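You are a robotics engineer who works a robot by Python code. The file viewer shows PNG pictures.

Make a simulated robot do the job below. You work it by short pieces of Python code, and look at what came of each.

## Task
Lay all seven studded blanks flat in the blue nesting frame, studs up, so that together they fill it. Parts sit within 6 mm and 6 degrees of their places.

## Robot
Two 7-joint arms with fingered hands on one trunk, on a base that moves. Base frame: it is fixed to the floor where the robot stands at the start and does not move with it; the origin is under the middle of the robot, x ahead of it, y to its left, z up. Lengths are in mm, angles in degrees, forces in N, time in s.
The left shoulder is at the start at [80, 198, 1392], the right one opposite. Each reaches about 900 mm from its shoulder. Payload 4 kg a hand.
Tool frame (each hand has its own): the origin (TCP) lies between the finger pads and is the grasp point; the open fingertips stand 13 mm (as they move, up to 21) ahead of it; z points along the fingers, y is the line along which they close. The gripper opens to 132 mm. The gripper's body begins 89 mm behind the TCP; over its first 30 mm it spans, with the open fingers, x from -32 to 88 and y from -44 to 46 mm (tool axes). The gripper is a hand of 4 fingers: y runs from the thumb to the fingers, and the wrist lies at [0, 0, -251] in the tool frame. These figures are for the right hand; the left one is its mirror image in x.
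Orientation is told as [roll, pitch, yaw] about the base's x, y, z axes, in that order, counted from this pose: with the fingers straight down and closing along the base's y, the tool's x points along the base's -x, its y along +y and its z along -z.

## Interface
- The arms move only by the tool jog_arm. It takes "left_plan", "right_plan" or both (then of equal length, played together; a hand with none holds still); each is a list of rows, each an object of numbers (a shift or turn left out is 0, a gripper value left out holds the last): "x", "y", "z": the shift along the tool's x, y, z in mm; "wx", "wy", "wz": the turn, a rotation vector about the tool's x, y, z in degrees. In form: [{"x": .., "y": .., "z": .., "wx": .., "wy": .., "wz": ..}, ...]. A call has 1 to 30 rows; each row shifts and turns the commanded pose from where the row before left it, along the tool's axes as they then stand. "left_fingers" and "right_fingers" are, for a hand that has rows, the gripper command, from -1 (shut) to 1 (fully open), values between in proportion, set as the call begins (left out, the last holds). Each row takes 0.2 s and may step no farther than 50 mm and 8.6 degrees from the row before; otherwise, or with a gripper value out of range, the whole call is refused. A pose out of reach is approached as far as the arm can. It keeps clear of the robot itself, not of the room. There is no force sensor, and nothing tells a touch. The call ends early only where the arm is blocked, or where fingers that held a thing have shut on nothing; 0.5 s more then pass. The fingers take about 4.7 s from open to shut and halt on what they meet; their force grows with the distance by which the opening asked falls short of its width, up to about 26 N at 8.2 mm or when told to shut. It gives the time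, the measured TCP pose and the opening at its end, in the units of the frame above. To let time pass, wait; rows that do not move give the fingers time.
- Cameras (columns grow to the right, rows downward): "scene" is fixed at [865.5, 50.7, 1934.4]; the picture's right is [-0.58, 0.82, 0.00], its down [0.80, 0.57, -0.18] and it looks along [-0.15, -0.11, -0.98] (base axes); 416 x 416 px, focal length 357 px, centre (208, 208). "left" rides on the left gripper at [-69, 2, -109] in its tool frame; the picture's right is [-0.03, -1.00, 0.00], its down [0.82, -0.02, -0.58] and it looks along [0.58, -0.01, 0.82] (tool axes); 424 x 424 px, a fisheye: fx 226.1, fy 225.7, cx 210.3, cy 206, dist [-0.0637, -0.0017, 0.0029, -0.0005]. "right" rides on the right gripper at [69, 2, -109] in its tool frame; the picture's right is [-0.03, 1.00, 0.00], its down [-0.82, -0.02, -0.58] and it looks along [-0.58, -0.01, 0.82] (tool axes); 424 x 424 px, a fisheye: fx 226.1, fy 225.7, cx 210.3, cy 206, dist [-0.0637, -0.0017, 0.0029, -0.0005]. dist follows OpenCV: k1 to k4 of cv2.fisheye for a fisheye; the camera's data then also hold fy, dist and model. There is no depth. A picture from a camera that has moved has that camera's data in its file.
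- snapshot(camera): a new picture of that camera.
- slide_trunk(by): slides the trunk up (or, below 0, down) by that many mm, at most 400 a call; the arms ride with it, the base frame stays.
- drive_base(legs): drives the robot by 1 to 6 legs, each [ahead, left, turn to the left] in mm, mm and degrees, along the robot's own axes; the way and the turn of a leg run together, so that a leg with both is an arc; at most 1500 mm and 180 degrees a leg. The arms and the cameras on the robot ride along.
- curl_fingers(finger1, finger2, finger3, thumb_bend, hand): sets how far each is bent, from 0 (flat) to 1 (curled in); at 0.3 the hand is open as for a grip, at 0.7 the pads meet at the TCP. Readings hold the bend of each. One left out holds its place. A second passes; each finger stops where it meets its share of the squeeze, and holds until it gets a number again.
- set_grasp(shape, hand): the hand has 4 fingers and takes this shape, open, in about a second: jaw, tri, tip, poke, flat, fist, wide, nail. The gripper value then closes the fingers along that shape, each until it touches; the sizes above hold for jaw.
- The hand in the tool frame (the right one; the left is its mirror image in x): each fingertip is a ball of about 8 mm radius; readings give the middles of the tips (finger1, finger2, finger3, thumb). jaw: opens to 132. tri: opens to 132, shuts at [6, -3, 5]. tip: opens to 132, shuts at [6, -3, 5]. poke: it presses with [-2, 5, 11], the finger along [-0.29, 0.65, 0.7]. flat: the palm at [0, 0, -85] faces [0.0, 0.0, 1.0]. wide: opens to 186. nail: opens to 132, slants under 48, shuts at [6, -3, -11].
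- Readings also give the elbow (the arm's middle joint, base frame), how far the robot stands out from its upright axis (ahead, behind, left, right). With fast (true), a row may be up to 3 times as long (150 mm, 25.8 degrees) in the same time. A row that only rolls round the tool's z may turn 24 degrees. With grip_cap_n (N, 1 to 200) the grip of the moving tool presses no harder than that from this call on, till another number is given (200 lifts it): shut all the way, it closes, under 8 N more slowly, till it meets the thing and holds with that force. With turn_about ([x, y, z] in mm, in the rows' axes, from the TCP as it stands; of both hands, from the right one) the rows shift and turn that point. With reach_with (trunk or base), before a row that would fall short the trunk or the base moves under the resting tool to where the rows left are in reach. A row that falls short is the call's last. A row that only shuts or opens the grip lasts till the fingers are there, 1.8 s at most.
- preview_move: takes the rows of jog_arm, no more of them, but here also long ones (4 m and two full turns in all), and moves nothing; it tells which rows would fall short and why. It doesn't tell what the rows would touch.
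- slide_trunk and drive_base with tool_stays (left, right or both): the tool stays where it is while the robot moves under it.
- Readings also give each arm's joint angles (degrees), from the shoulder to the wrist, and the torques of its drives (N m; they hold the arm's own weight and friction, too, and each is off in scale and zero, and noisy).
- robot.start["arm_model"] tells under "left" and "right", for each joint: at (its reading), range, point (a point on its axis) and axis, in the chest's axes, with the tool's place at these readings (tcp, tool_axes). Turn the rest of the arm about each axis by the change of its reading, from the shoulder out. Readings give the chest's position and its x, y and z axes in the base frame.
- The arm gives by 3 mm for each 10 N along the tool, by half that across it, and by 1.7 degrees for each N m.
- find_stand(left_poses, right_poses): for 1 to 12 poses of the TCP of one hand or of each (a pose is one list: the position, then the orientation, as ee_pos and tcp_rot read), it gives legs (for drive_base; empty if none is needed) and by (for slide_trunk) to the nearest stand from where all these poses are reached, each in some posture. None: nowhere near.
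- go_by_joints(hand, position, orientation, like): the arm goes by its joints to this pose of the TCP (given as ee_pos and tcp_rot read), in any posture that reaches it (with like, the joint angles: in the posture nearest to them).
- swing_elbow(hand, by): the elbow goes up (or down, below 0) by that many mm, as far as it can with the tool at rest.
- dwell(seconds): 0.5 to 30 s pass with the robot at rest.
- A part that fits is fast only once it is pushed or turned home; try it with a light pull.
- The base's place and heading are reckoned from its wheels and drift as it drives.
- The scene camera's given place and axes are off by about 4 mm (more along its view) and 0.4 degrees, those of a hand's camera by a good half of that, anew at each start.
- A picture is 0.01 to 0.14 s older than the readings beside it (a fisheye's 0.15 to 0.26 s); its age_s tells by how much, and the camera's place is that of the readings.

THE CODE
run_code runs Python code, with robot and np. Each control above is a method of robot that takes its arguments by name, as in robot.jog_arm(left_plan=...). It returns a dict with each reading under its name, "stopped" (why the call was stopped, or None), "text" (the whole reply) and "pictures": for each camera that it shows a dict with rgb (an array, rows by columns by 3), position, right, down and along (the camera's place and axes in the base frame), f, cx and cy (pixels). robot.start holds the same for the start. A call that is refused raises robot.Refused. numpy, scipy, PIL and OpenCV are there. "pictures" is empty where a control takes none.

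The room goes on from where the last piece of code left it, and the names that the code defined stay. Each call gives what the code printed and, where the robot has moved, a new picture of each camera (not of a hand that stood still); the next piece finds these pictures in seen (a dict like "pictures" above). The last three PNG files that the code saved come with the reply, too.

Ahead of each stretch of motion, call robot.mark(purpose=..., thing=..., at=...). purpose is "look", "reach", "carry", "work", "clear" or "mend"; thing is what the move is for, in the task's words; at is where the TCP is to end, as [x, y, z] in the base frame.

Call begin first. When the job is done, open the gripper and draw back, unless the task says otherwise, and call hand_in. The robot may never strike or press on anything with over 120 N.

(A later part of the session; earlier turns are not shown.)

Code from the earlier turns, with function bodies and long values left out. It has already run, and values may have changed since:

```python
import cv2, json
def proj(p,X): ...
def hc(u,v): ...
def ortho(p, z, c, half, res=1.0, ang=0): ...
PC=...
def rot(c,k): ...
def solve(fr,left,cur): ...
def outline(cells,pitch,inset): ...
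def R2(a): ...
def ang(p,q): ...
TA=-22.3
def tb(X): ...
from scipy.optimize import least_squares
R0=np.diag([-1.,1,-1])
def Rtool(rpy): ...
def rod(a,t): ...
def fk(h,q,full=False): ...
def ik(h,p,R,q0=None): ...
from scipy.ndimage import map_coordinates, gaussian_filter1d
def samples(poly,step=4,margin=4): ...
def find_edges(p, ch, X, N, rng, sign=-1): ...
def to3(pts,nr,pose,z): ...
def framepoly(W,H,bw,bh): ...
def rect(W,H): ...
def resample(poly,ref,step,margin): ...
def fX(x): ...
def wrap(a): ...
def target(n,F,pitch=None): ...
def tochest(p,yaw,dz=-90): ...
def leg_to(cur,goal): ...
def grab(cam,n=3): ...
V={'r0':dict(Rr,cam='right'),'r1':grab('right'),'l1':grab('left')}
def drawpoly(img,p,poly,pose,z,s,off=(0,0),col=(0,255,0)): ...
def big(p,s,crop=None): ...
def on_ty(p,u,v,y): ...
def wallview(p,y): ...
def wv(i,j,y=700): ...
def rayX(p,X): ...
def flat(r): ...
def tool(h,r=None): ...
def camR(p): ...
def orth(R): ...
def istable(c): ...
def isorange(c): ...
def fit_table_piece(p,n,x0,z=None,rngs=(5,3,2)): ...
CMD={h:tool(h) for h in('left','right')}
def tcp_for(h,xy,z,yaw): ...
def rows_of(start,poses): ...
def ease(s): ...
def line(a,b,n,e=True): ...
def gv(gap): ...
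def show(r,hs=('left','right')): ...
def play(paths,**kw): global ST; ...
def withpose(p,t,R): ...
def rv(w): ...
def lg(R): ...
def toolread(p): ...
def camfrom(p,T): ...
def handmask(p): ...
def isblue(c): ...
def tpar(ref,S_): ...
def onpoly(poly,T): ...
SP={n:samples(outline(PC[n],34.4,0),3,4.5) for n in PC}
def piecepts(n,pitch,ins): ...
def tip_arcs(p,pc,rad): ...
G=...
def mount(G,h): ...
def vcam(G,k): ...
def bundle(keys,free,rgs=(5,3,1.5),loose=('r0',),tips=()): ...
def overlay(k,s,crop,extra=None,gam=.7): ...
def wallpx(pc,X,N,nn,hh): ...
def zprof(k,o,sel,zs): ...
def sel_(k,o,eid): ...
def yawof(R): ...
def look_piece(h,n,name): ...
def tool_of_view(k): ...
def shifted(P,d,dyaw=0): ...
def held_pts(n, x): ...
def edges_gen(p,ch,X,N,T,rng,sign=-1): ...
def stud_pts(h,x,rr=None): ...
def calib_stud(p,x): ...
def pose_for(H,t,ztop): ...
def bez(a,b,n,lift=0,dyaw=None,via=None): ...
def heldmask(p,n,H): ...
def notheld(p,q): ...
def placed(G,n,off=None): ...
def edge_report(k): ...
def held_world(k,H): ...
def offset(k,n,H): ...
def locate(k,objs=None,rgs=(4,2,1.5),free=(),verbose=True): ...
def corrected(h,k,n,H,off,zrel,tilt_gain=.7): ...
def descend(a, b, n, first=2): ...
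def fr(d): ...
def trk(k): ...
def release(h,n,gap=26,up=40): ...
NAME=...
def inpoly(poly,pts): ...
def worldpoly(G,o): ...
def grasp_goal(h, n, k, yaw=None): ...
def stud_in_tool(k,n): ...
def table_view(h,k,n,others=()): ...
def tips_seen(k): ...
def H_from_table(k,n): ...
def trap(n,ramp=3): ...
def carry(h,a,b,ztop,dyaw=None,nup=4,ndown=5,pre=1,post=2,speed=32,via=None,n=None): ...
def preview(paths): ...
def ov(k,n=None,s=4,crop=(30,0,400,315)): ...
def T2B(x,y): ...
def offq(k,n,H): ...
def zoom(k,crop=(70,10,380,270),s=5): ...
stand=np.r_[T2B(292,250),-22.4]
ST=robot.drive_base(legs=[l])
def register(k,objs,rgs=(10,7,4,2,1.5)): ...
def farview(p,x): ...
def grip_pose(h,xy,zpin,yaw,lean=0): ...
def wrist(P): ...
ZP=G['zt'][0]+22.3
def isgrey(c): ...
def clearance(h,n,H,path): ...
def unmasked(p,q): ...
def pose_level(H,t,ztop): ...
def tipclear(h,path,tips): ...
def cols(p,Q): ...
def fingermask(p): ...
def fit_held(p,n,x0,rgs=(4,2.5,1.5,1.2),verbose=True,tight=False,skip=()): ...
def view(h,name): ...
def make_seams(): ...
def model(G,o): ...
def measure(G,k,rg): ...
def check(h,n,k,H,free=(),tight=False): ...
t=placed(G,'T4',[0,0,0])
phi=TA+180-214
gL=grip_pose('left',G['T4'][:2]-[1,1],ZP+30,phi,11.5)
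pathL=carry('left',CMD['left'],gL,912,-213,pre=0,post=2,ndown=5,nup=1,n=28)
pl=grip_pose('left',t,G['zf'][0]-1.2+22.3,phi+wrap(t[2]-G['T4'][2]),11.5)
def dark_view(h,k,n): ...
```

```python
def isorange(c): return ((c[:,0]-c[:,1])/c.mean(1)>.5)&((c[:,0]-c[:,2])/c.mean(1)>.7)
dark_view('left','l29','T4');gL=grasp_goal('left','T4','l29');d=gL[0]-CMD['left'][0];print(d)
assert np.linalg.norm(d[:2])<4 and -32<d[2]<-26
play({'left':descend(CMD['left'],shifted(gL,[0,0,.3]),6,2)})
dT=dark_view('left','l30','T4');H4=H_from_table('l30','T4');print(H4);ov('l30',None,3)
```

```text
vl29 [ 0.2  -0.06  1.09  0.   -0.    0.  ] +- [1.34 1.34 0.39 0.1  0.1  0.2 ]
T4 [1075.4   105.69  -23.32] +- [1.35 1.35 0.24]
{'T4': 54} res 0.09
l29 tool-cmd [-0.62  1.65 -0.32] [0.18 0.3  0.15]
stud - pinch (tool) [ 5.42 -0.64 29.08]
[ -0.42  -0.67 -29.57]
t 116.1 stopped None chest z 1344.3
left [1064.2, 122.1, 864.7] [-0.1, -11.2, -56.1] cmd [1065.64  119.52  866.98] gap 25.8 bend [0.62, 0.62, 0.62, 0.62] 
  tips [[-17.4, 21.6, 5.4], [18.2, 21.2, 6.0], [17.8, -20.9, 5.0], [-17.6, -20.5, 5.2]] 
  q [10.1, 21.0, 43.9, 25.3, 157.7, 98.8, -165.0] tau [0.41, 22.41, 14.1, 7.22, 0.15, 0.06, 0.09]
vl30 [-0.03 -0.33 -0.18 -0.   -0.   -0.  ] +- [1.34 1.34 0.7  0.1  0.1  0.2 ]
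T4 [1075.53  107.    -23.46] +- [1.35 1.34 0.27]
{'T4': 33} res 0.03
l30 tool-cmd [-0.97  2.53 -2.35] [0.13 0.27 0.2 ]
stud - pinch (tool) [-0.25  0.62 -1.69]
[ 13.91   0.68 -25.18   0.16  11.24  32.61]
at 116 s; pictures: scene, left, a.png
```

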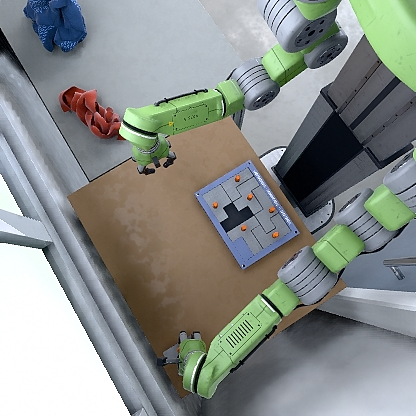

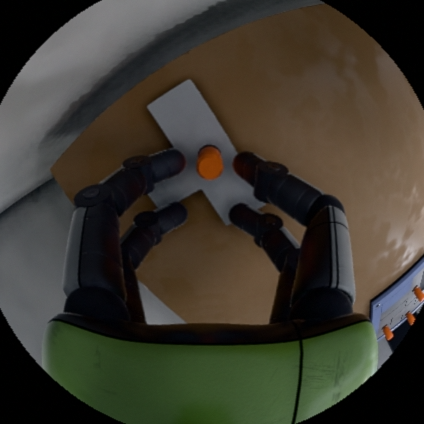

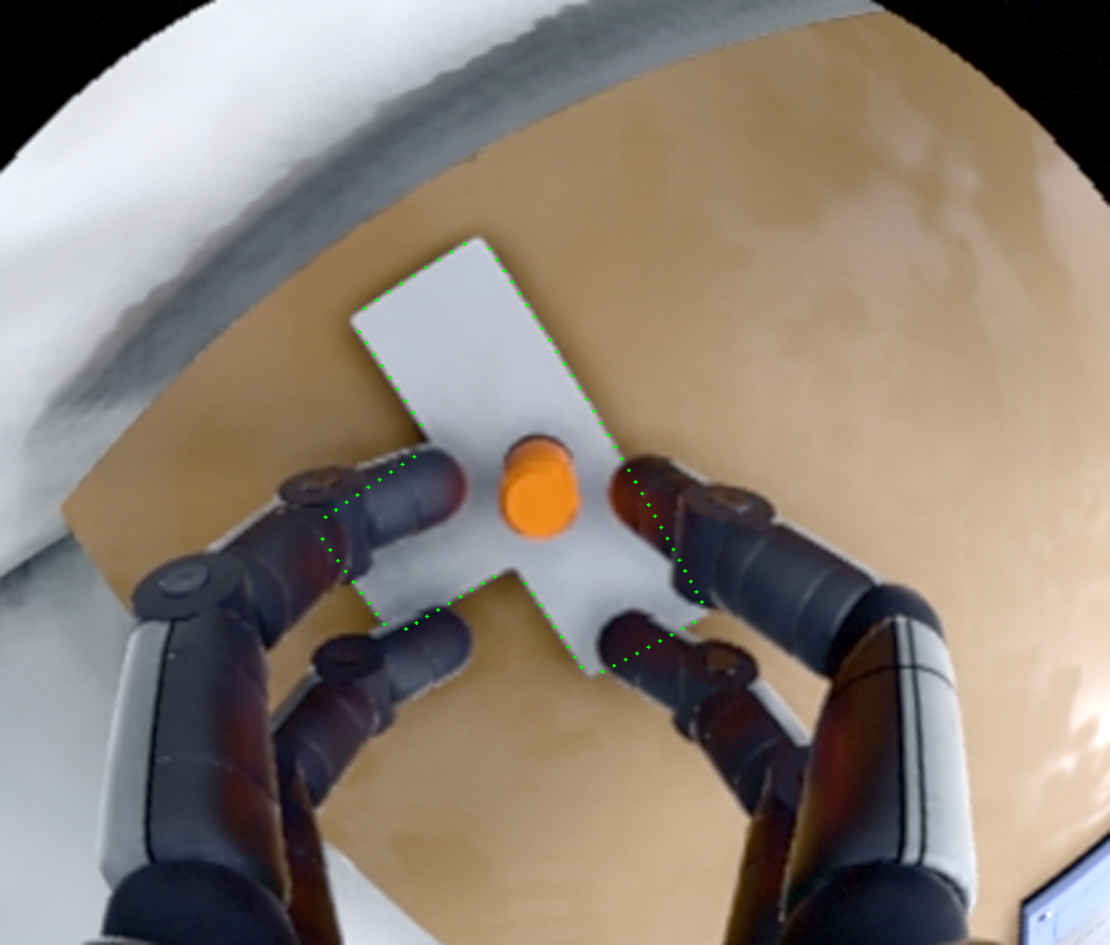

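```python
play({'left':[shifted(CMD['left'],CMD['left'][1]@[0,.4,0]+[0,0,1.8])]*5},left_fingers=-1,grip_cap_n=20)
def dview(h,k): p=view(h,k);p['rgb']=p['rgb']*1.3*np.array([.98,1,1.03],np.float32);return p
H4[2]-=1.2;H4a=fit_held(dview('left','l31'),'T4',H4)
robot.mark(purpose='carry',thing=NAME['T4'],at=pl[0].tolist())
g=shifted(CMD['left'],fr([0,-8,22]))
play({'left':[shifted(CMD['left'],[0,0,4]),shifted(CMD['left'],fr([0,-1.5,11])),shifted(CMD['left'],fr([0,-5,18])),g]})
H4=fit_held(dview('left','l32'),'T4',H4a);zoom('l32',(110,50,310,260),6)
```

```text
t 118.1 stopped None chest z 1344.2
left [1066.3, 121.9, 867.2] [-0.3, -11.2, -55.9] cmd [1065.98  119.74  868.78] gap 8.4 bend [0.69, 0.72, 0.72, 0.66] 
  tips [[-17.6, 11.1, 5.5], [18.4, 5.2, 2.4], [18.1, -4.5, 4.1], [-18.5, -13.5, 3.4]] 
  q [10.0, 21.1, 44.2, 25.2, 157.5, 99.3, -165.2] tau [0.33, 24.3, 14.88, 7.62, 0.19, 0.07, 0.08]
held T4 [ 13.61  -0.55 -26.89  -0.86   9.24  32.66] +- [0.12 0.09 0.55 0.47 0.44 0.21] pivot [17.15 -0.22 -5.18] n 25 25 22 res 0.08
   edges {0: (17, 0.0, 0.1), 1: (8, 0.08, -0.9)}
t 119.5 stopped None chest z 1344.3
left [1057.6, 122.7, 891.4] [-0.3, -11.1, -56.1] cmd [1058.59  122.81  890.78] gap 8.4 bend [0.69, 0.72, 0.72, 0.66] 
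  tips [[-17.6, 11.1, 5.5], [18.4, 5.2, 2.4], [18.1, -4.5, 4.1], [-18.5, -13.5, 3.4]] 
  q [10.2, 17.1, 50.3, 27.1, 155.0, 104.5, -167.2] tau [0.35, 24.66, 14.86, 7.42, 0.23, 0.05, 0.1]
held T4 [ 13.82  -0.71 -27.09  -0.63   8.52  32.45] +- [0.12 0.09 0.51 0.47 0.42 0.22] pivot [17.08 -0.47 -5.33] n 30 30 22 res 0.07
   edges {0: (17, -0.06, 0.1), 1: (9, 0.07, -0.8), 2: (4, -0.23, -1.4)}
at 119 s; pictures: scene, left, a.png
```

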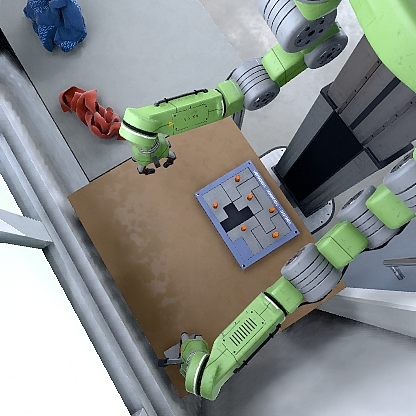

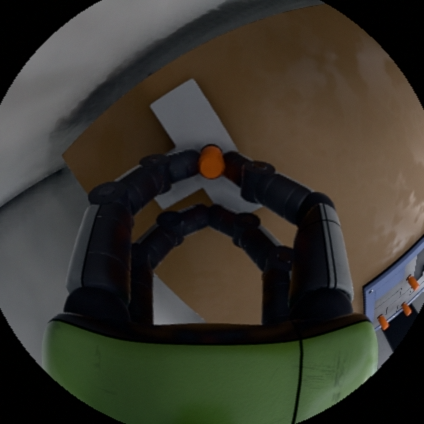

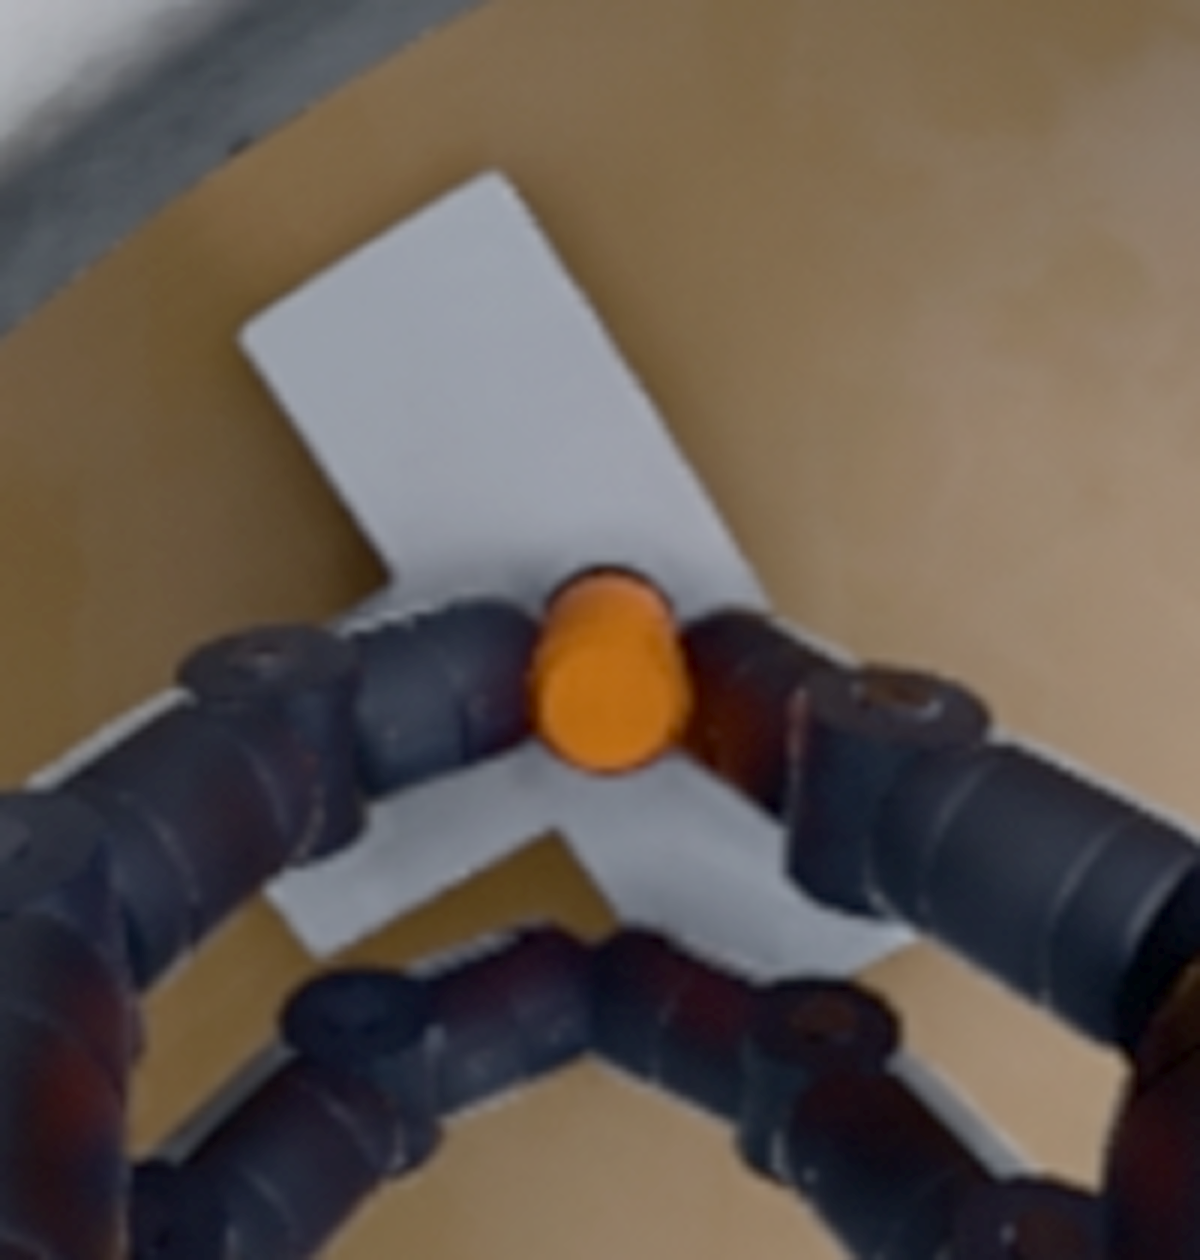

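```python
FM=np.zeros((424,424),np.uint8)
for poly in([(0,785),(175,660),(190,630),(330,618),(430,595),(500,592),(540,620),(545,740),(370,815),(360,845),(265,885),(140,1000),(140,1260),(0,1260)],
 [(680,620),(730,603),(790,610),(870,660),(960,670),(995,725),(1200,820),(1200,1260),(1100,1260),(1130,1050),(930,935),(820,915),(785,880),(780,815),(675,760)],
 [(140,1190),(280,1010),(300,975),(400,958),(530,918),(650,922),(780,972),(880,985),(905,1040),(1060,1190),(1060,1260),(140,1260)]):
    cv2.fillPoly(FM,[np.round((np.array(poly)+.5)/6-.5+[110,50]).astype(np.int32)],1)
FM=cv2.dilate(FM,cv2.getStructuringElement(cv2.MORPH_ELLIPSE,(5,5)))
def fingermask(p): return FM
SP['T4']=samples(outline(PC['T4'],34.4,0),2,3)
Ht=H_from_table('l30','T4');Ht[2]-=1.2
H4a=fit_held(V['l31'],'T4',Ht)
H4b=H4a.copy();H4b[3:5]=Ht[3:5];calib_stud(V['l31'],H4b);H4a=fit_held(V['l31'],'T4',H4b)
H4=fit_held(V['l32'],'T4',H4a)
gL=shifted(pose_level(H4,placed(G,'T4',[-.5,0,0]),G['zf'][0]+15),[2,-1.3,-.7])
pathL=carry('left',CMD['left'],gL,926,181,pre=0,nup=8,ndown=5,post=4);print(len(pathL),max(np.linalg.norm([r_['wx'],r_['wy'],r_['wz']]) for r_ in rows_of(CMD['left'],pathL)))
clearance('left','T4',H4,pathL);tipclear('left',pathL,ST['left_fingertips'])
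for a in pathL[:9]:c=a[0]+a[1]@[-92,0,-130];print(wrist(a),tb(c),round(c[2]))
r=preview({'left':pathL})
```

```text
held T4 [ 13.67  -0.58 -26.33  -0.76   9.69  32.67] +- [0.08 0.07 0.21 0.4  0.22 0.17] pivot [17.38 -0.29 -4.64] n 46 46 22 res 0.08
   edges {0: (26, -0.01, 0.0), 1: (13, 0.07, -0.9), 2: (1, -0.17, -1.4), 4: (2, -0.98, -2.3), 5: (1, -0.02, -1.6), 7: (3, -0.03, -2.6)}
stud [6.63 7.5 ] [ 0.22  0.3   0.47  0.28 -0.01 -0.11 -0.26 -0.04 -0.36 -0.48  0.16  0.18  0.26  0.11  0.2   0.04 -0.02  0.   -0.04 -0.23 -0.29 -0.38]
held T4 [ 13.71  -0.47 -26.46  -0.12  11.    32.49] +- [0.07 0.07 0.2  0.34 0.2  0.16] pivot [17.91 -0.42 -4.86] n 46 46 22 res 0.07
   edges {0: (26, -0.03, -0.1), 1: (13, 0.04, -1.0), 2: (1, -0.34, -1.2), 4: (1, -0.21, -2.2), 5: (1, 0.09, -1.5), 7: (4, 0.07, -2.5)}
held T4 [ 13.93  -0.59 -26.46  -0.31  10.48  32.27] +- [0.07 0.06 0.18 0.29 0.17 0.13] pivot [17.94 -0.47 -4.83] n 58 58 22 res 0.08
   edges {0: (27, -0.07, -0.1), 1: (15, 0.04, -1.0), 2: (7, -0.26, -1.3), 4: (4, -0.01, -2.2), 5: (2, 0.2, -1.5), 7: (3, 0.05, -2.5)}
29 8.175027439361225
clear of studs [323, 313, 297, 279, 263, 244, 225, 207, 191, 177, 157, 136, 117, 100, 84, 65, 46, 32, 26, 17, 17, 17, 17, 17, 13, 11, 11, 11, 11]
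fingers clear of studs [316, 306, 289, 272, 256, 242, 229, 217, 201, 181, 161, 141, 123, 108, 96, 87, 81, 70, 59, 49, 43, 41, 40, 39, 36, 28, 19, 13, 11]
[ 887.  540. 1138.] [984. 478.] 1038
[ 876.  530. 1142.] [977. 476.] 1042
[ 860.  513. 1148.] [967. 472.] 1048
[ 842.  494. 1154.] [953. 469.] 1054
[ 825.  474. 1161.] [939. 465.] 1061
[ 810.  454. 1166.] [924. 461.] 1066
[ 796.  435. 1170.] [908. 458.] 1070
[ 784.  415. 1172.] [891. 454.] 1072
[ 772.  396. 1172.] [874. 450.] 1072
preview: every row is in reach
left fingertips at the last pose, as now bent (base frame): [[665.0, 19.0, 887.0], [690.0, -7.0, 883.0], [698.0, -1.0, 883.0], [684.0, 33.0, 888.0]]
at 119 s; pictures: scene
```

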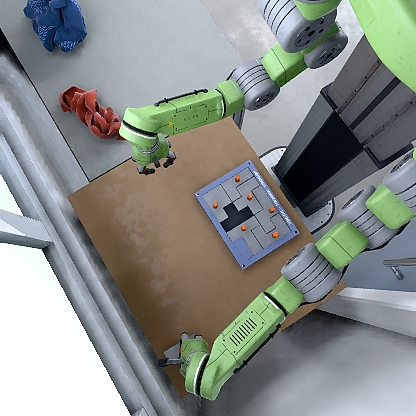

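```python
play({'left':pathL});print(ST['stands out'])
H4=check('left','T4','l33',H4);trk('l33');ov('l33','T4')
```

```text
t 126.3 stopped None chest z 1343.2
left [683.7, 10.8, 890.3] [0.5, -10.5, 125.3] cmd [684.68   9.19 888.27] gap 7.6 bend [0.69, 0.72, 0.72, 0.66] 
  tips [[-17.6, 11.1, 5.5], [18.4, 5.2, 2.4], [18.1, -4.5, 4.1], [-18.8, -12.7, 4.2]] 
  q [-34.7, -27.6, 65.6, 68.6, 110.4, 159.8, 21.8] tau [0.59, 9.97, 12.55, 7.24, 0.06, 0.09, 0.11]
[499.0, 275.0, 322.0, 326.0]
held T4 [ 14.64  -0.48 -27.12  -0.62   9.6   34.7 ] +- [0.08 0.06 0.17 0.29 0.18 0.11] pivot [18.31 -0.24 -5.43] n 81 80 22 res 0.15
   edges {0: (28, -0.09, 0.0), 1: (15, 0.04, -0.9), 2: (15, -0.18, -1.4), 3: (1, -0.38, 0.4), 4: (5, 0.06, -2.3), 5: (9, 0.15, -1.5), 6: (5, 0.2, -1.3), 7: (3, 0.02, -2.5)}
vl33 [-0.93  0.54 -0.58 -0.   -0.11 -0.02] +- [0.1  0.1  0.12 0.07 0.06 0.04]
{'fo': 92, 'seam': 141} res 0.12
offset col,row,deg [-1.48 -0.52  2.55] top z - rim 14.73 corners 14.0 15.4 lean col,row [0.6  0.63]
l33 tool-cmd [-1.44  1.84  0.96] [-0.1   0.1   0.15]
at 126 s; pictures: scene, left, a.png
```

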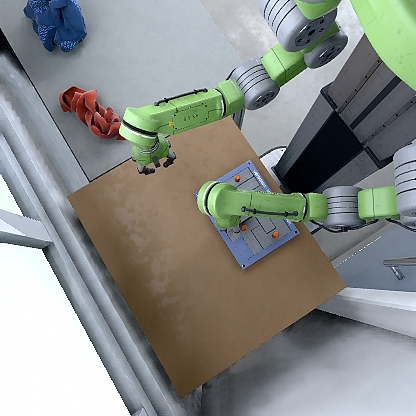

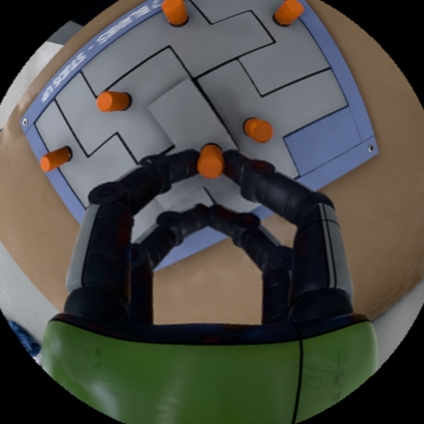

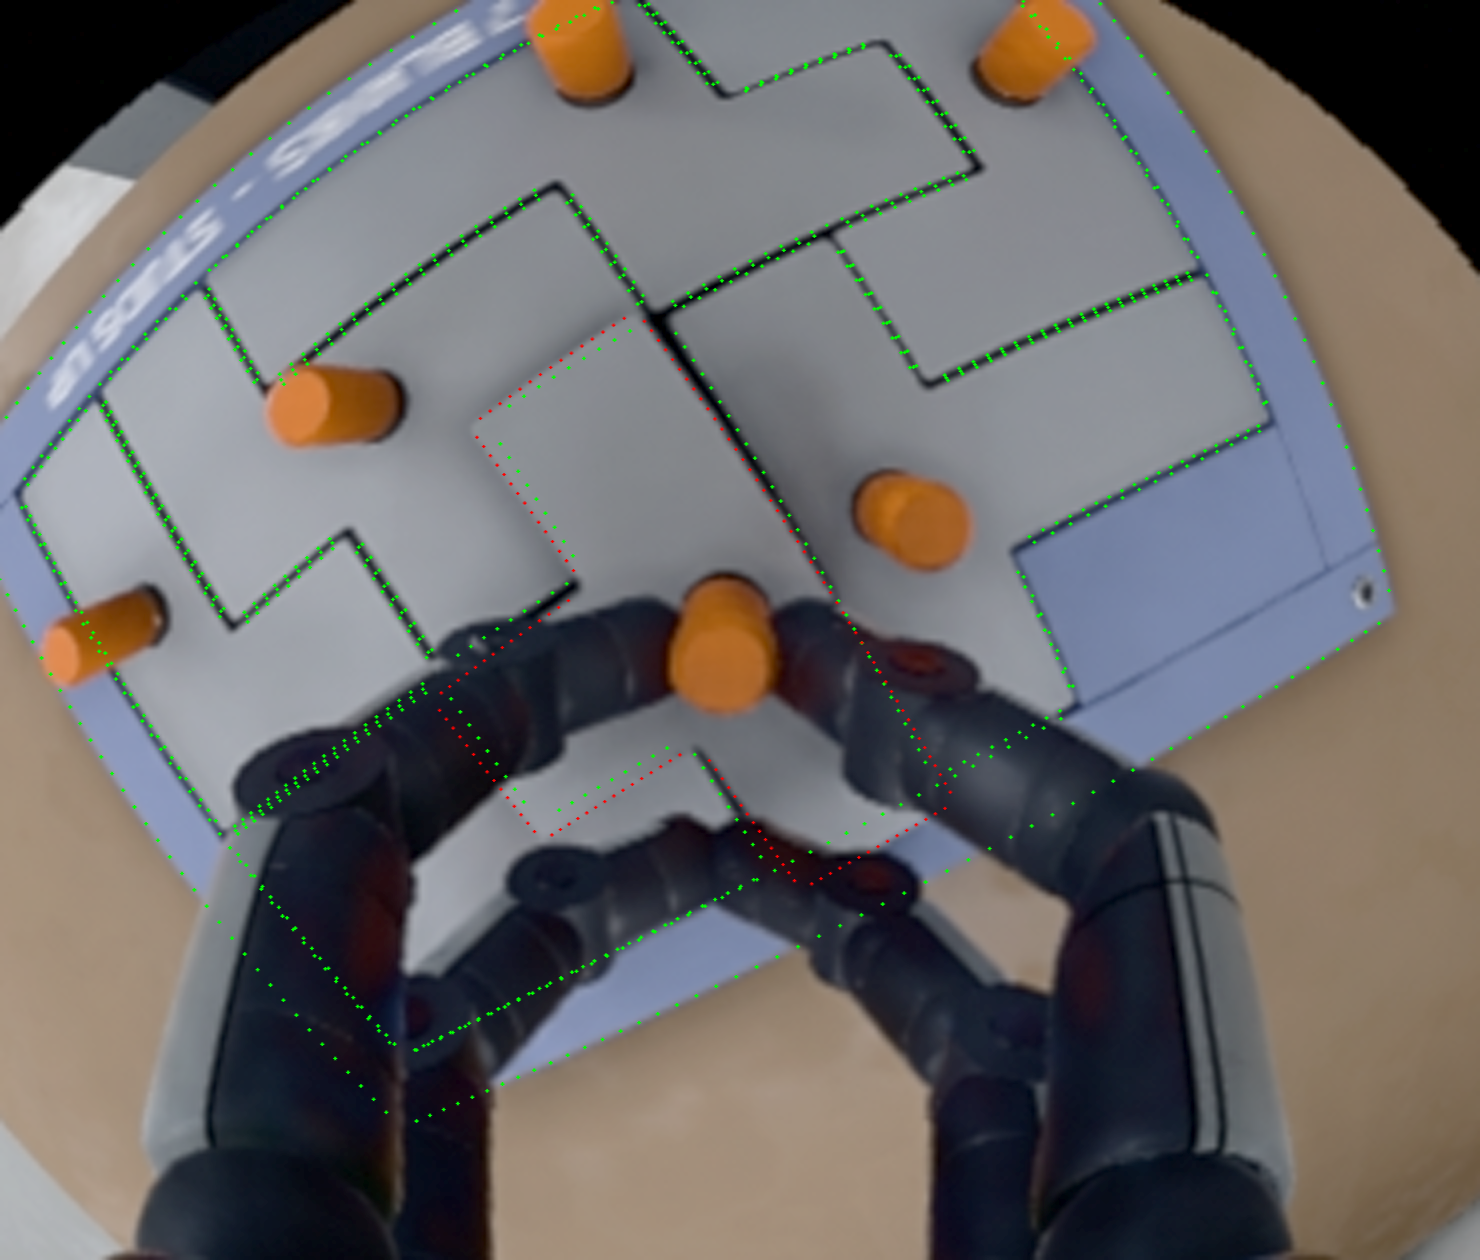

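```python
aim=np.array([-.45,-.15,-.1])
g=corrected('left','l33','T4',H4,aim,8,0)
play({'left':descend(CMD['left'],g,5,3)})
H4=check('left','T4','l34',H4);trk('l34');ov('l34','T4',6,(100,40,320,260))
```

```text
t 127.8 stopped None chest z 1347.2
left [683.9, 9.2, 882.9] [0.3, -10.6, 122.7] cmd [683.86   7.65 881.53] gap 7.5 bend [0.69, 0.72, 0.72, 0.66] 
  tips [[-17.6, 11.1, 5.5], [18.4, 5.2, 2.4], [18.1, -4.5, 4.1], [-18.2, -13.0, 5.4]] 
  q [-35.2, -27.7, 65.3, 67.1, 114.9, 154.3, 24.5] tau [0.39, 10.03, 12.76, 7.16, 0.0, 0.17, 0.09]
held T4 [ 13.7   -0.28 -28.3    0.37   9.74  32.89] +- [0.09 0.05 0.26 0.46 0.24 0.14] pivot [17.43 -0.43 -6.62] n 85 84 22 res 0.14
   edges {0: (27, -0.04, -0.1), 1: (15, 0.09, -0.9), 2: (15, -0.11, -1.3), 3: (1, -0.26, 0.4), 4: (4, -0.61, -2.2), 5: (15, 0.15, -1.6), 6: (5, 0.33, -1.2), 7: (3, -1.05, -2.5)}
vl34 [-0.75  0.43 -0.08 -0.04 -0.06 -0.04] +- [0.1  0.09 0.11 0.07 0.06 0.04]
{'fo': 92, 'seam': 136} res 0.12
offset col,row,deg [-0.69  0.39 -1.77] top z - rim 6.65 corners 5.7 7.6 lean col,row [-0.17  1.03]
l34 tool-cmd [-1.02  2.52  0.93] [-0.02  0.04  0.21]
at 128 s; pictures: scene, left, a.png
```

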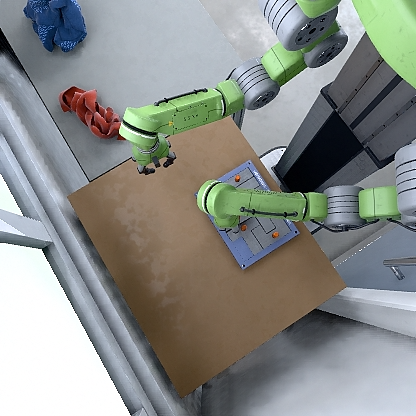

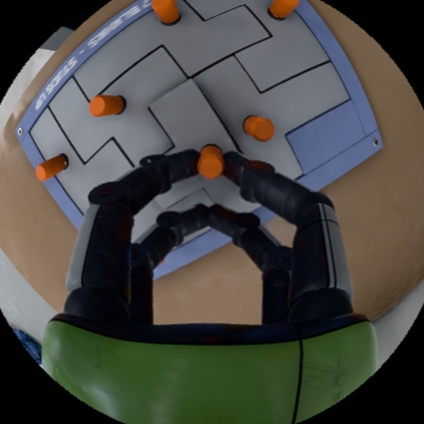

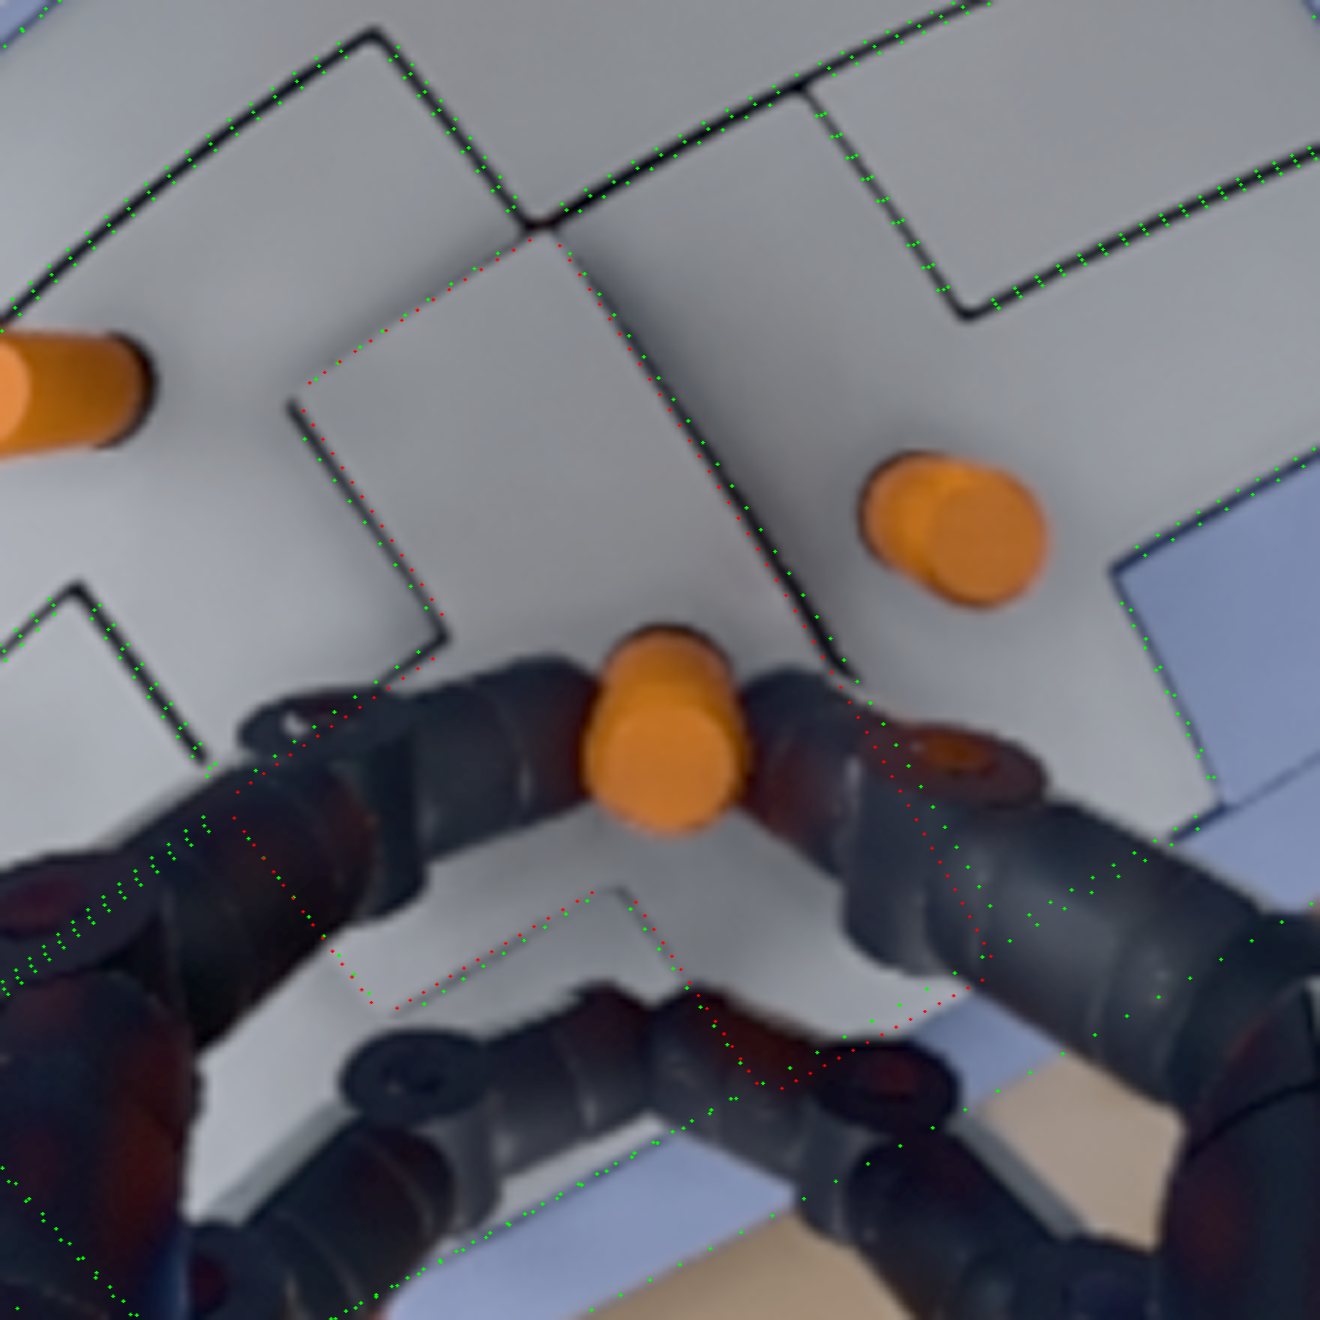

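```python
from scipy.special import ndtr
def seam_edge(lum,q,nn,sig=1.0):
    s=np.arange(-4,6.01,.25);Q=q[:,None]+nn[:,None]*s[None,:,None];I=map_coordinates(lum,[Q[...,1],Q[...,0]],order=1,mode='nearest')-6
    best=np.full(len(q),1e18);E=np.zeros(len(q));W=np.zeros(len(q))
    for e in np.arange(-1,1.51,.1):
        for w in np.arange(0,4.1,.15):
            B=np.c_[ndtr((e-s)/sig),ndtr((s-e-w)/sig)];r=I-(I@np.linalg.pinv(B).T)@B.T;c=(r**2).sum(1);u=c<best;best[u]=c[u];E[u]=e;W[u]=w
    return q+nn*E[:,None],W,np.sqrt(best/len(s))
def refine_held(p,n,x0,xp,sig=1.0):
    h=p['cam'];pc=camfrom(p,(np.zeros(3),R0));rgb=p['rgb'].astype(float);x=np.array(x0,float)
    piv=lambda x:x[:3]+rv([x[3],x[4],0])@[0,0,22]
    X,N=held_pts(n,x);up=rv([x[3],x[4],0])@[0,0,1.];q,nn,g=edges_gen(pc,rgb[...,0],X,N,np.cross(up,N),2)
    ok=g>1.8
    for o in(-2,0,3):i=np.clip(np.round(q+o*nn).astype(int),0,423);ok&=FM[i[:,1],i[:,0]]==0
    q2,W,rms=seam_edge(rgb[...,0],q[ok],nn[ok],sig)
    Xs,Ns=stud_pts(h,x);qs,ns,gs=edges_gen(pc,rgb[...,2],Xs,Ns,np.cross(up,Ns),2,1);oks=gs>6
    ee=lambda x:np.r_[np.sum((proj(pc,held_pts(n,x)[0][ok])-q2)*nn[ok],1),.6*np.sum((proj(pc,stud_pts(h,x)[0])-qs)*ns,1)[oks]]
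    f=lambda x:np.r_[np.sign(ee(x))*np.sqrt(np.log1p((ee(x)/.35)**2))*.8,(piv(x)-piv(xp))/.5,(x[3:5]-xp[3:5])/1.5]
    x=least_squares(f,x).x;e=ee(x)[:ok.sum()];ids=SP[n][2][ok]
    print('refined',x,'pivot',piv(x),'rms',np.median(rms).round(2),{int(i):(int((ids==i).sum()),round(float(np.median(e[ids==i])),2),round(float(np.median(W[ids==i])),1)) for i in set(ids)})
    return x
Hp=np.array([14.2,-.5,-26.7,-.3,10.1,33])
for sg in(.8,1.,1.2):
    Hr=refine_held(V['l34'],'T4',H4,Hp,sg);offset('l34','T4',Hr)
Hr=refine_held(V['l33'],'T4',V['l33']['H'],Hp)
```

```text
refined [ 14.27  -0.23 -26.42   0.96  10.52  32.69] pivot [18.29 -0.6  -4.79] rms 2.03 {0: (27, -0.04, 1.9), 1: (15, -0.01, 0.6), 2: (15, -0.09, 1.5), 4: (4, 0.01, 0.1), 5: (13, 0.03, 0.6), 6: (5, 0.13, 0.6)}
offset col,row,deg [-0.73  0.21 -1.91] top z - rim 8.61 corners 7.7 9.8 lean col,row [-1.09  0.72]
refined [ 14.28  -0.21 -26.4    0.95  10.57  32.66] pivot [18.31 -0.57 -4.77] rms 2.02 {0: (27, -0.03, 2.2), 1: (15, -0.09, 0.8), 2: (15, -0.03, 1.8), 4: (4, -0.13, 0.2), 5: (13, 0.03, 0.8), 6: (5, 0.19, 0.6)}
offset col,row,deg [-0.71  0.19 -1.95] top z - rim 8.63 corners 7.7 9.8 lean col,row [-1.11  0.68]
refined [ 14.28  -0.18 -26.36   1.12  10.67  32.56] pivot [18.35 -0.61 -4.74] rms 3.06 {0: (27, -0.0, 2.4), 1: (15, -0.15, 0.9), 2: (15, -0.0, 1.9), 4: (4, -0.21, 0.3), 5: (13, 0.02, 0.8), 6: (5, 0.43, 0.8)}
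offset col,row,deg [-0.68  0.19 -2.03] top z - rim 8.67 corners 7.7 10.0 lean col,row [-1.31  0.69]
refined [ 15.1   -0.42 -25.87   0.73   9.37  34.89] pivot [18.68 -0.7  -4.16] rms 2.02 {0: (27, -0.19, 3.3), 1: (15, -0.06, 0.6), 2: (15, -0.27, 0.3), 4: (5, 0.11, 0.3), 5: (7, -0.05, 0.1), 6: (5, -0.04, 2.1), 7: (1, -0.53, 0.8)}
at 128 s; pictures: none, as the robot has not moved
```

```python
H4=refine_held(V['l34'],'T4',H4,Hp,.9)
def check4(k,H):
    H=check('left','T4',k,H);H=refine_held(V[k],'T4',H,Hp,.9);V[k]['H']=H;offset(k,'T4',H);trk(k);return H
g=corrected('left','l34','T4',H4,aim,6.2,0)
play({'left':line(CMD['left'],g,6)})
H4=check4('l35',H4);zoom('l35',(100,40,320,260),6)
```

```text
refined [ 14.26  -0.23 -26.43   0.94  10.52  32.68] pivot [18.28 -0.59 -4.8 ] rms 1.55 {0: (27, -0.04, 2.1), 1: (15, -0.11, 0.6), 2: (15, -0.07, 1.6), 4: (4, 0.01, 0.1), 5: (13, 0.04, 0.6), 6: (5, 0.09, 0.6)}
t 129.2 stopped None chest z 1347.2
left [682.8, 8.5, 879.0] [0.4, -10.6, 124.1] cmd [683.87   7.83 879.14] gap 7.5 bend [0.69, 0.72, 0.72, 0.66] 
  tips [[-17.6, 11.1, 5.5], [18.4, 5.2, 2.4], [18.1, -4.5, 4.1], [-18.2, -13.0, 5.4]] 
  q [-35.1, -27.1, 64.1, 67.7, 115.4, 154.1, 26.1] tau [-0.03, 10.82, 12.55, 7.27, 0.05, 0.1, 0.14]
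held T4 [ 13.7   -0.36 -27.61  -0.24  10.15  32.67] +- [0.08 0.05 0.18 0.33 0.19 0.11] pivot [17.58 -0.26 -5.96] n 85 84 22 res 0.12
   edges {0: (27, -0.01, -0.0), 1: (15, 0.06, -0.9), 2: (15, -0.08, -1.3), 3: (1, -0.5, 0.4), 4: (4, -0.25, -2.2), 5: (15, 0.2, -1.6), 6: (5, 0.19, -1.2), 7: (3, -0.14, -2.5)}
vl35 [ 0.31  1.05  1.38 -0.04 -0.07  0.04] +- [0.1  0.09 0.11 0.07 0.06 0.04]
{'fo': 91, 'seam': 138} res 0.14
offset col,row,deg [-0.54  0.61 -0.58] top z - rim 5.23 corners 4.9 5.6 lean col,row [0.1  0.38]
refined [ 14.07  -0.28 -26.36   0.5   10.73  32.73] pivot [18.16 -0.47 -4.74] rms 1.48 {0: (26, -0.07, 3.0), 1: (15, 0.05, 0.9), 2: (15, -0.19, 0.9), 4: (4, -0.16, 0.1), 5: (12, 0.05, 0.3), 6: (4, 0.07, 1.5), 7: (1, -0.04, 0.8)}
offset col,row,deg [-0.51  0.47 -0.46] top z - rim 6.53 corners 6.0 7.4 lean col,row [-0.83  0.31]
l35 tool-cmd [-0.64  2.43  1.22] [ 0.01  0.08 -0.17]
at 129 s; pictures: scene, a.png
```

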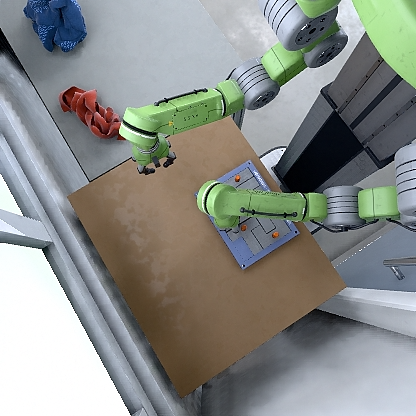

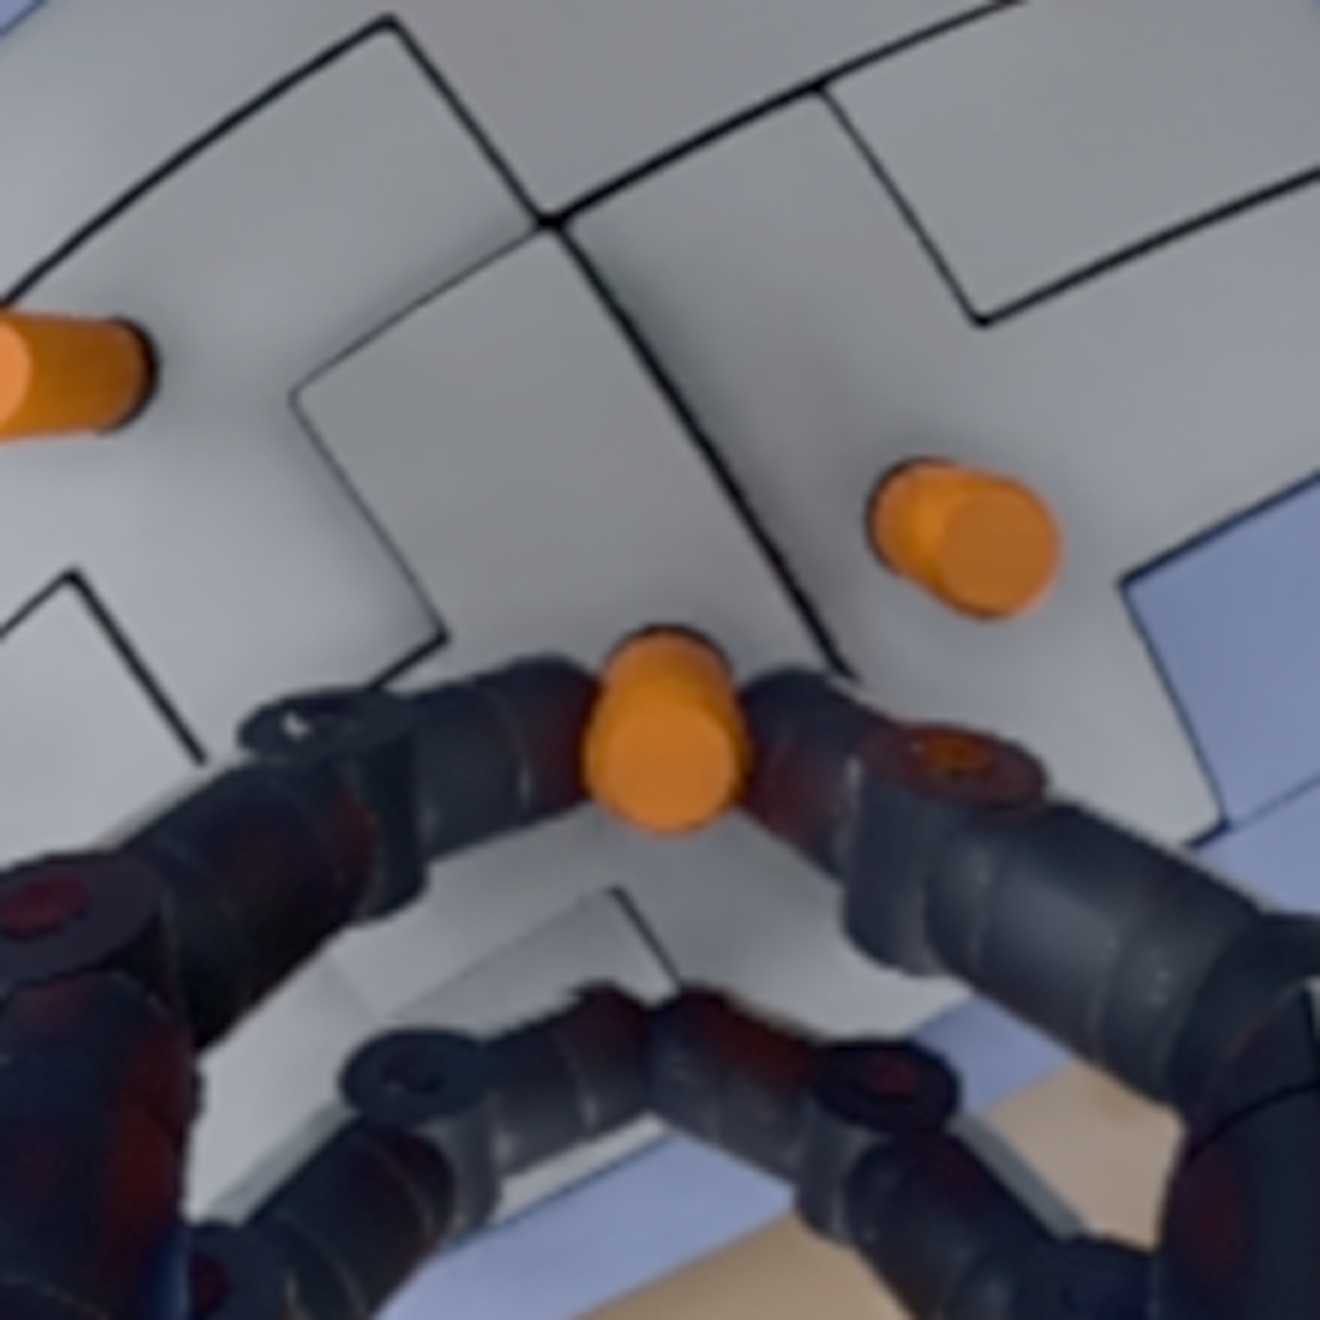

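```python
g=corrected('left','l35','T4',H4,[-.45,-.15,-.2],5.0,0)
play({'left':descend(CMD['left'],g,3,2)})
H4=check4('l36',H4);off,z=offq('l36','T4',H4);last='l36'
if np.all(abs(off-aim)<[.9,.5,.5]):
    g=corrected('left','l36','T4',H4,np.r_[(aim[:2]+off[:2])/2,off[2]],.8,0)
    play({'left':line(CMD['left'],g,4,False)})
    H5=check4('l37',H4);last='l37'
zoom(last,(100,40,320,260),6)
```

```text
t 129.9 stopped None chest z 1347.2
left [682.4, 9.2, 880.0] [0.4, -10.6, 124.6] cmd [683.31   8.02 877.6 ] gap 7.5 bend [0.69, 0.72, 0.72, 0.66] 
  tips [[-17.6, 11.1, 5.5], [18.4, 5.2, 2.4], [18.1, -4.5, 4.1], [-18.2, -13.0, 5.4]] 
  q [-35.0, -27.0, 63.6, 67.9, 115.5, 154.0, 26.6] tau [0.47, 10.97, 12.65, 7.3, 0.08, 0.1, 0.12]
held T4 [ 13.69  -0.31 -27.53  -0.2   10.18  32.55] +- [0.09 0.05 0.19 0.32 0.18 0.12] pivot [17.58 -0.24 -5.87] n 85 84 22 res 0.17
   edges {0: (27, -0.06, -0.0), 1: (15, 0.2, -0.9), 2: (15, -0.32, -1.3), 3: (1, -0.27, 0.4), 4: (4, -0.13, -2.2), 5: (15, 0.23, -1.6), 6: (5, 0.46, -1.2), 7: (3, -0.18, -2.5)}
vl36 [-0.22 -0.41  0.86 -0.06 -0.04 -0.05] +- [0.09 0.09 0.11 0.06 0.06 0.04]
{'fo': 88, 'seam': 137} res 0.11
offset col,row,deg [ 0.28  0.13 -0.26] top z - rim 4.74 corners 4.4 5.1 lean col,row [0.09 0.4 ]
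refined [ 14.12  -0.23 -26.26   0.44  10.61  32.67] pivot [18.18 -0.39 -4.64] rms 2.18 {0: (26, -0.08, 4.0), 1: (15, 0.04, 0.6), 2: (15, -0.96, 0.3), 4: (4, -0.17, 0.1), 5: (12, 0.09, 0.6), 6: (4, 0.08, 0.9), 7: (1, -0.1, 0.6)}
offset col,row,deg [ 0.28 -0.07 -0.08] top z - rim 6.07 corners 5.5 6.8 lean col,row [-0.67  0.38]
l36 tool-cmd [-0.7   1.77  2.17] [0.05 0.07 0.03]
t 130.9 stopped None chest z 1347.3
left [681.6, 8.9, 872.8] [0.4, -10.6, 124.6] cmd [683.38   8.35 872.34] gap 7.6 bend [0.69, 0.72, 0.72, 0.66] 
  tips [[-17.6, 11.1, 5.5], [18.4, 5.2, 2.4], [18.1, -4.5, 4.1], [-18.2, -13.0, 5.4]] 
  q [-35.1, -26.4, 61.8, 68.7, 116.5, 152.8, 27.7] tau [0.65, 10.08, 11.5, 6.83, 0.11, 0.03, 0.11]
held T4 [ 13.5   -0.41 -27.45   0.08  10.61  32.54] +- [0.08 0.04 0.17 0.29 0.16 0.09] pivot [17.56 -0.44 -5.82] n 84 84 22 res 0.08
   edges {0: (27, -0.06, -0.1), 1: (15, 0.17, -0.9), 2: (15, -0.22, -1.2), 4: (4, -0.01, -2.2), 5: (15, 0.04, -1.6), 6: (5, -0.06, -1.2), 7: (3, 0.07, -2.5)}
vl37 [ 0.06  0.79  1.58 -0.02 -0.06 -0.03] +- [0.09 0.08 0.11 0.06 0.06 0.04]
{'fo': 87, 'seam': 134} res 0.11
offset col,row,deg [ 0.04 -0.62 -0.22] top z - rim -0.84 corners -1.1 -0.4 lean col,row [-0.38  0.18]
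refined [ 13.95  -0.25 -26.71   0.21  10.41  32.73] pivot [17.92 -0.33 -5.07] rms 1.8 {0: (26, -0.06, 3.9), 1: (15, 0.04, 0.4), 2: (15, -0.14, 1.6), 4: (4, 0.07, 2.1), 5: (12, 0.06, 3.6), 6: (4, -0.04, 3.1), 7: (1, -0.07, 3.1)}
offset col,row,deg [ 0.01 -0.97 -0.02] top z - rim -0.03 corners -0.5 0.5 lean col,row [-0.38  0.43]
l37 tool-cmd [-1.56  2.09  1.81] [0.05 0.07 0.05]
at 131 s; pictures: scene, left, a.png
```

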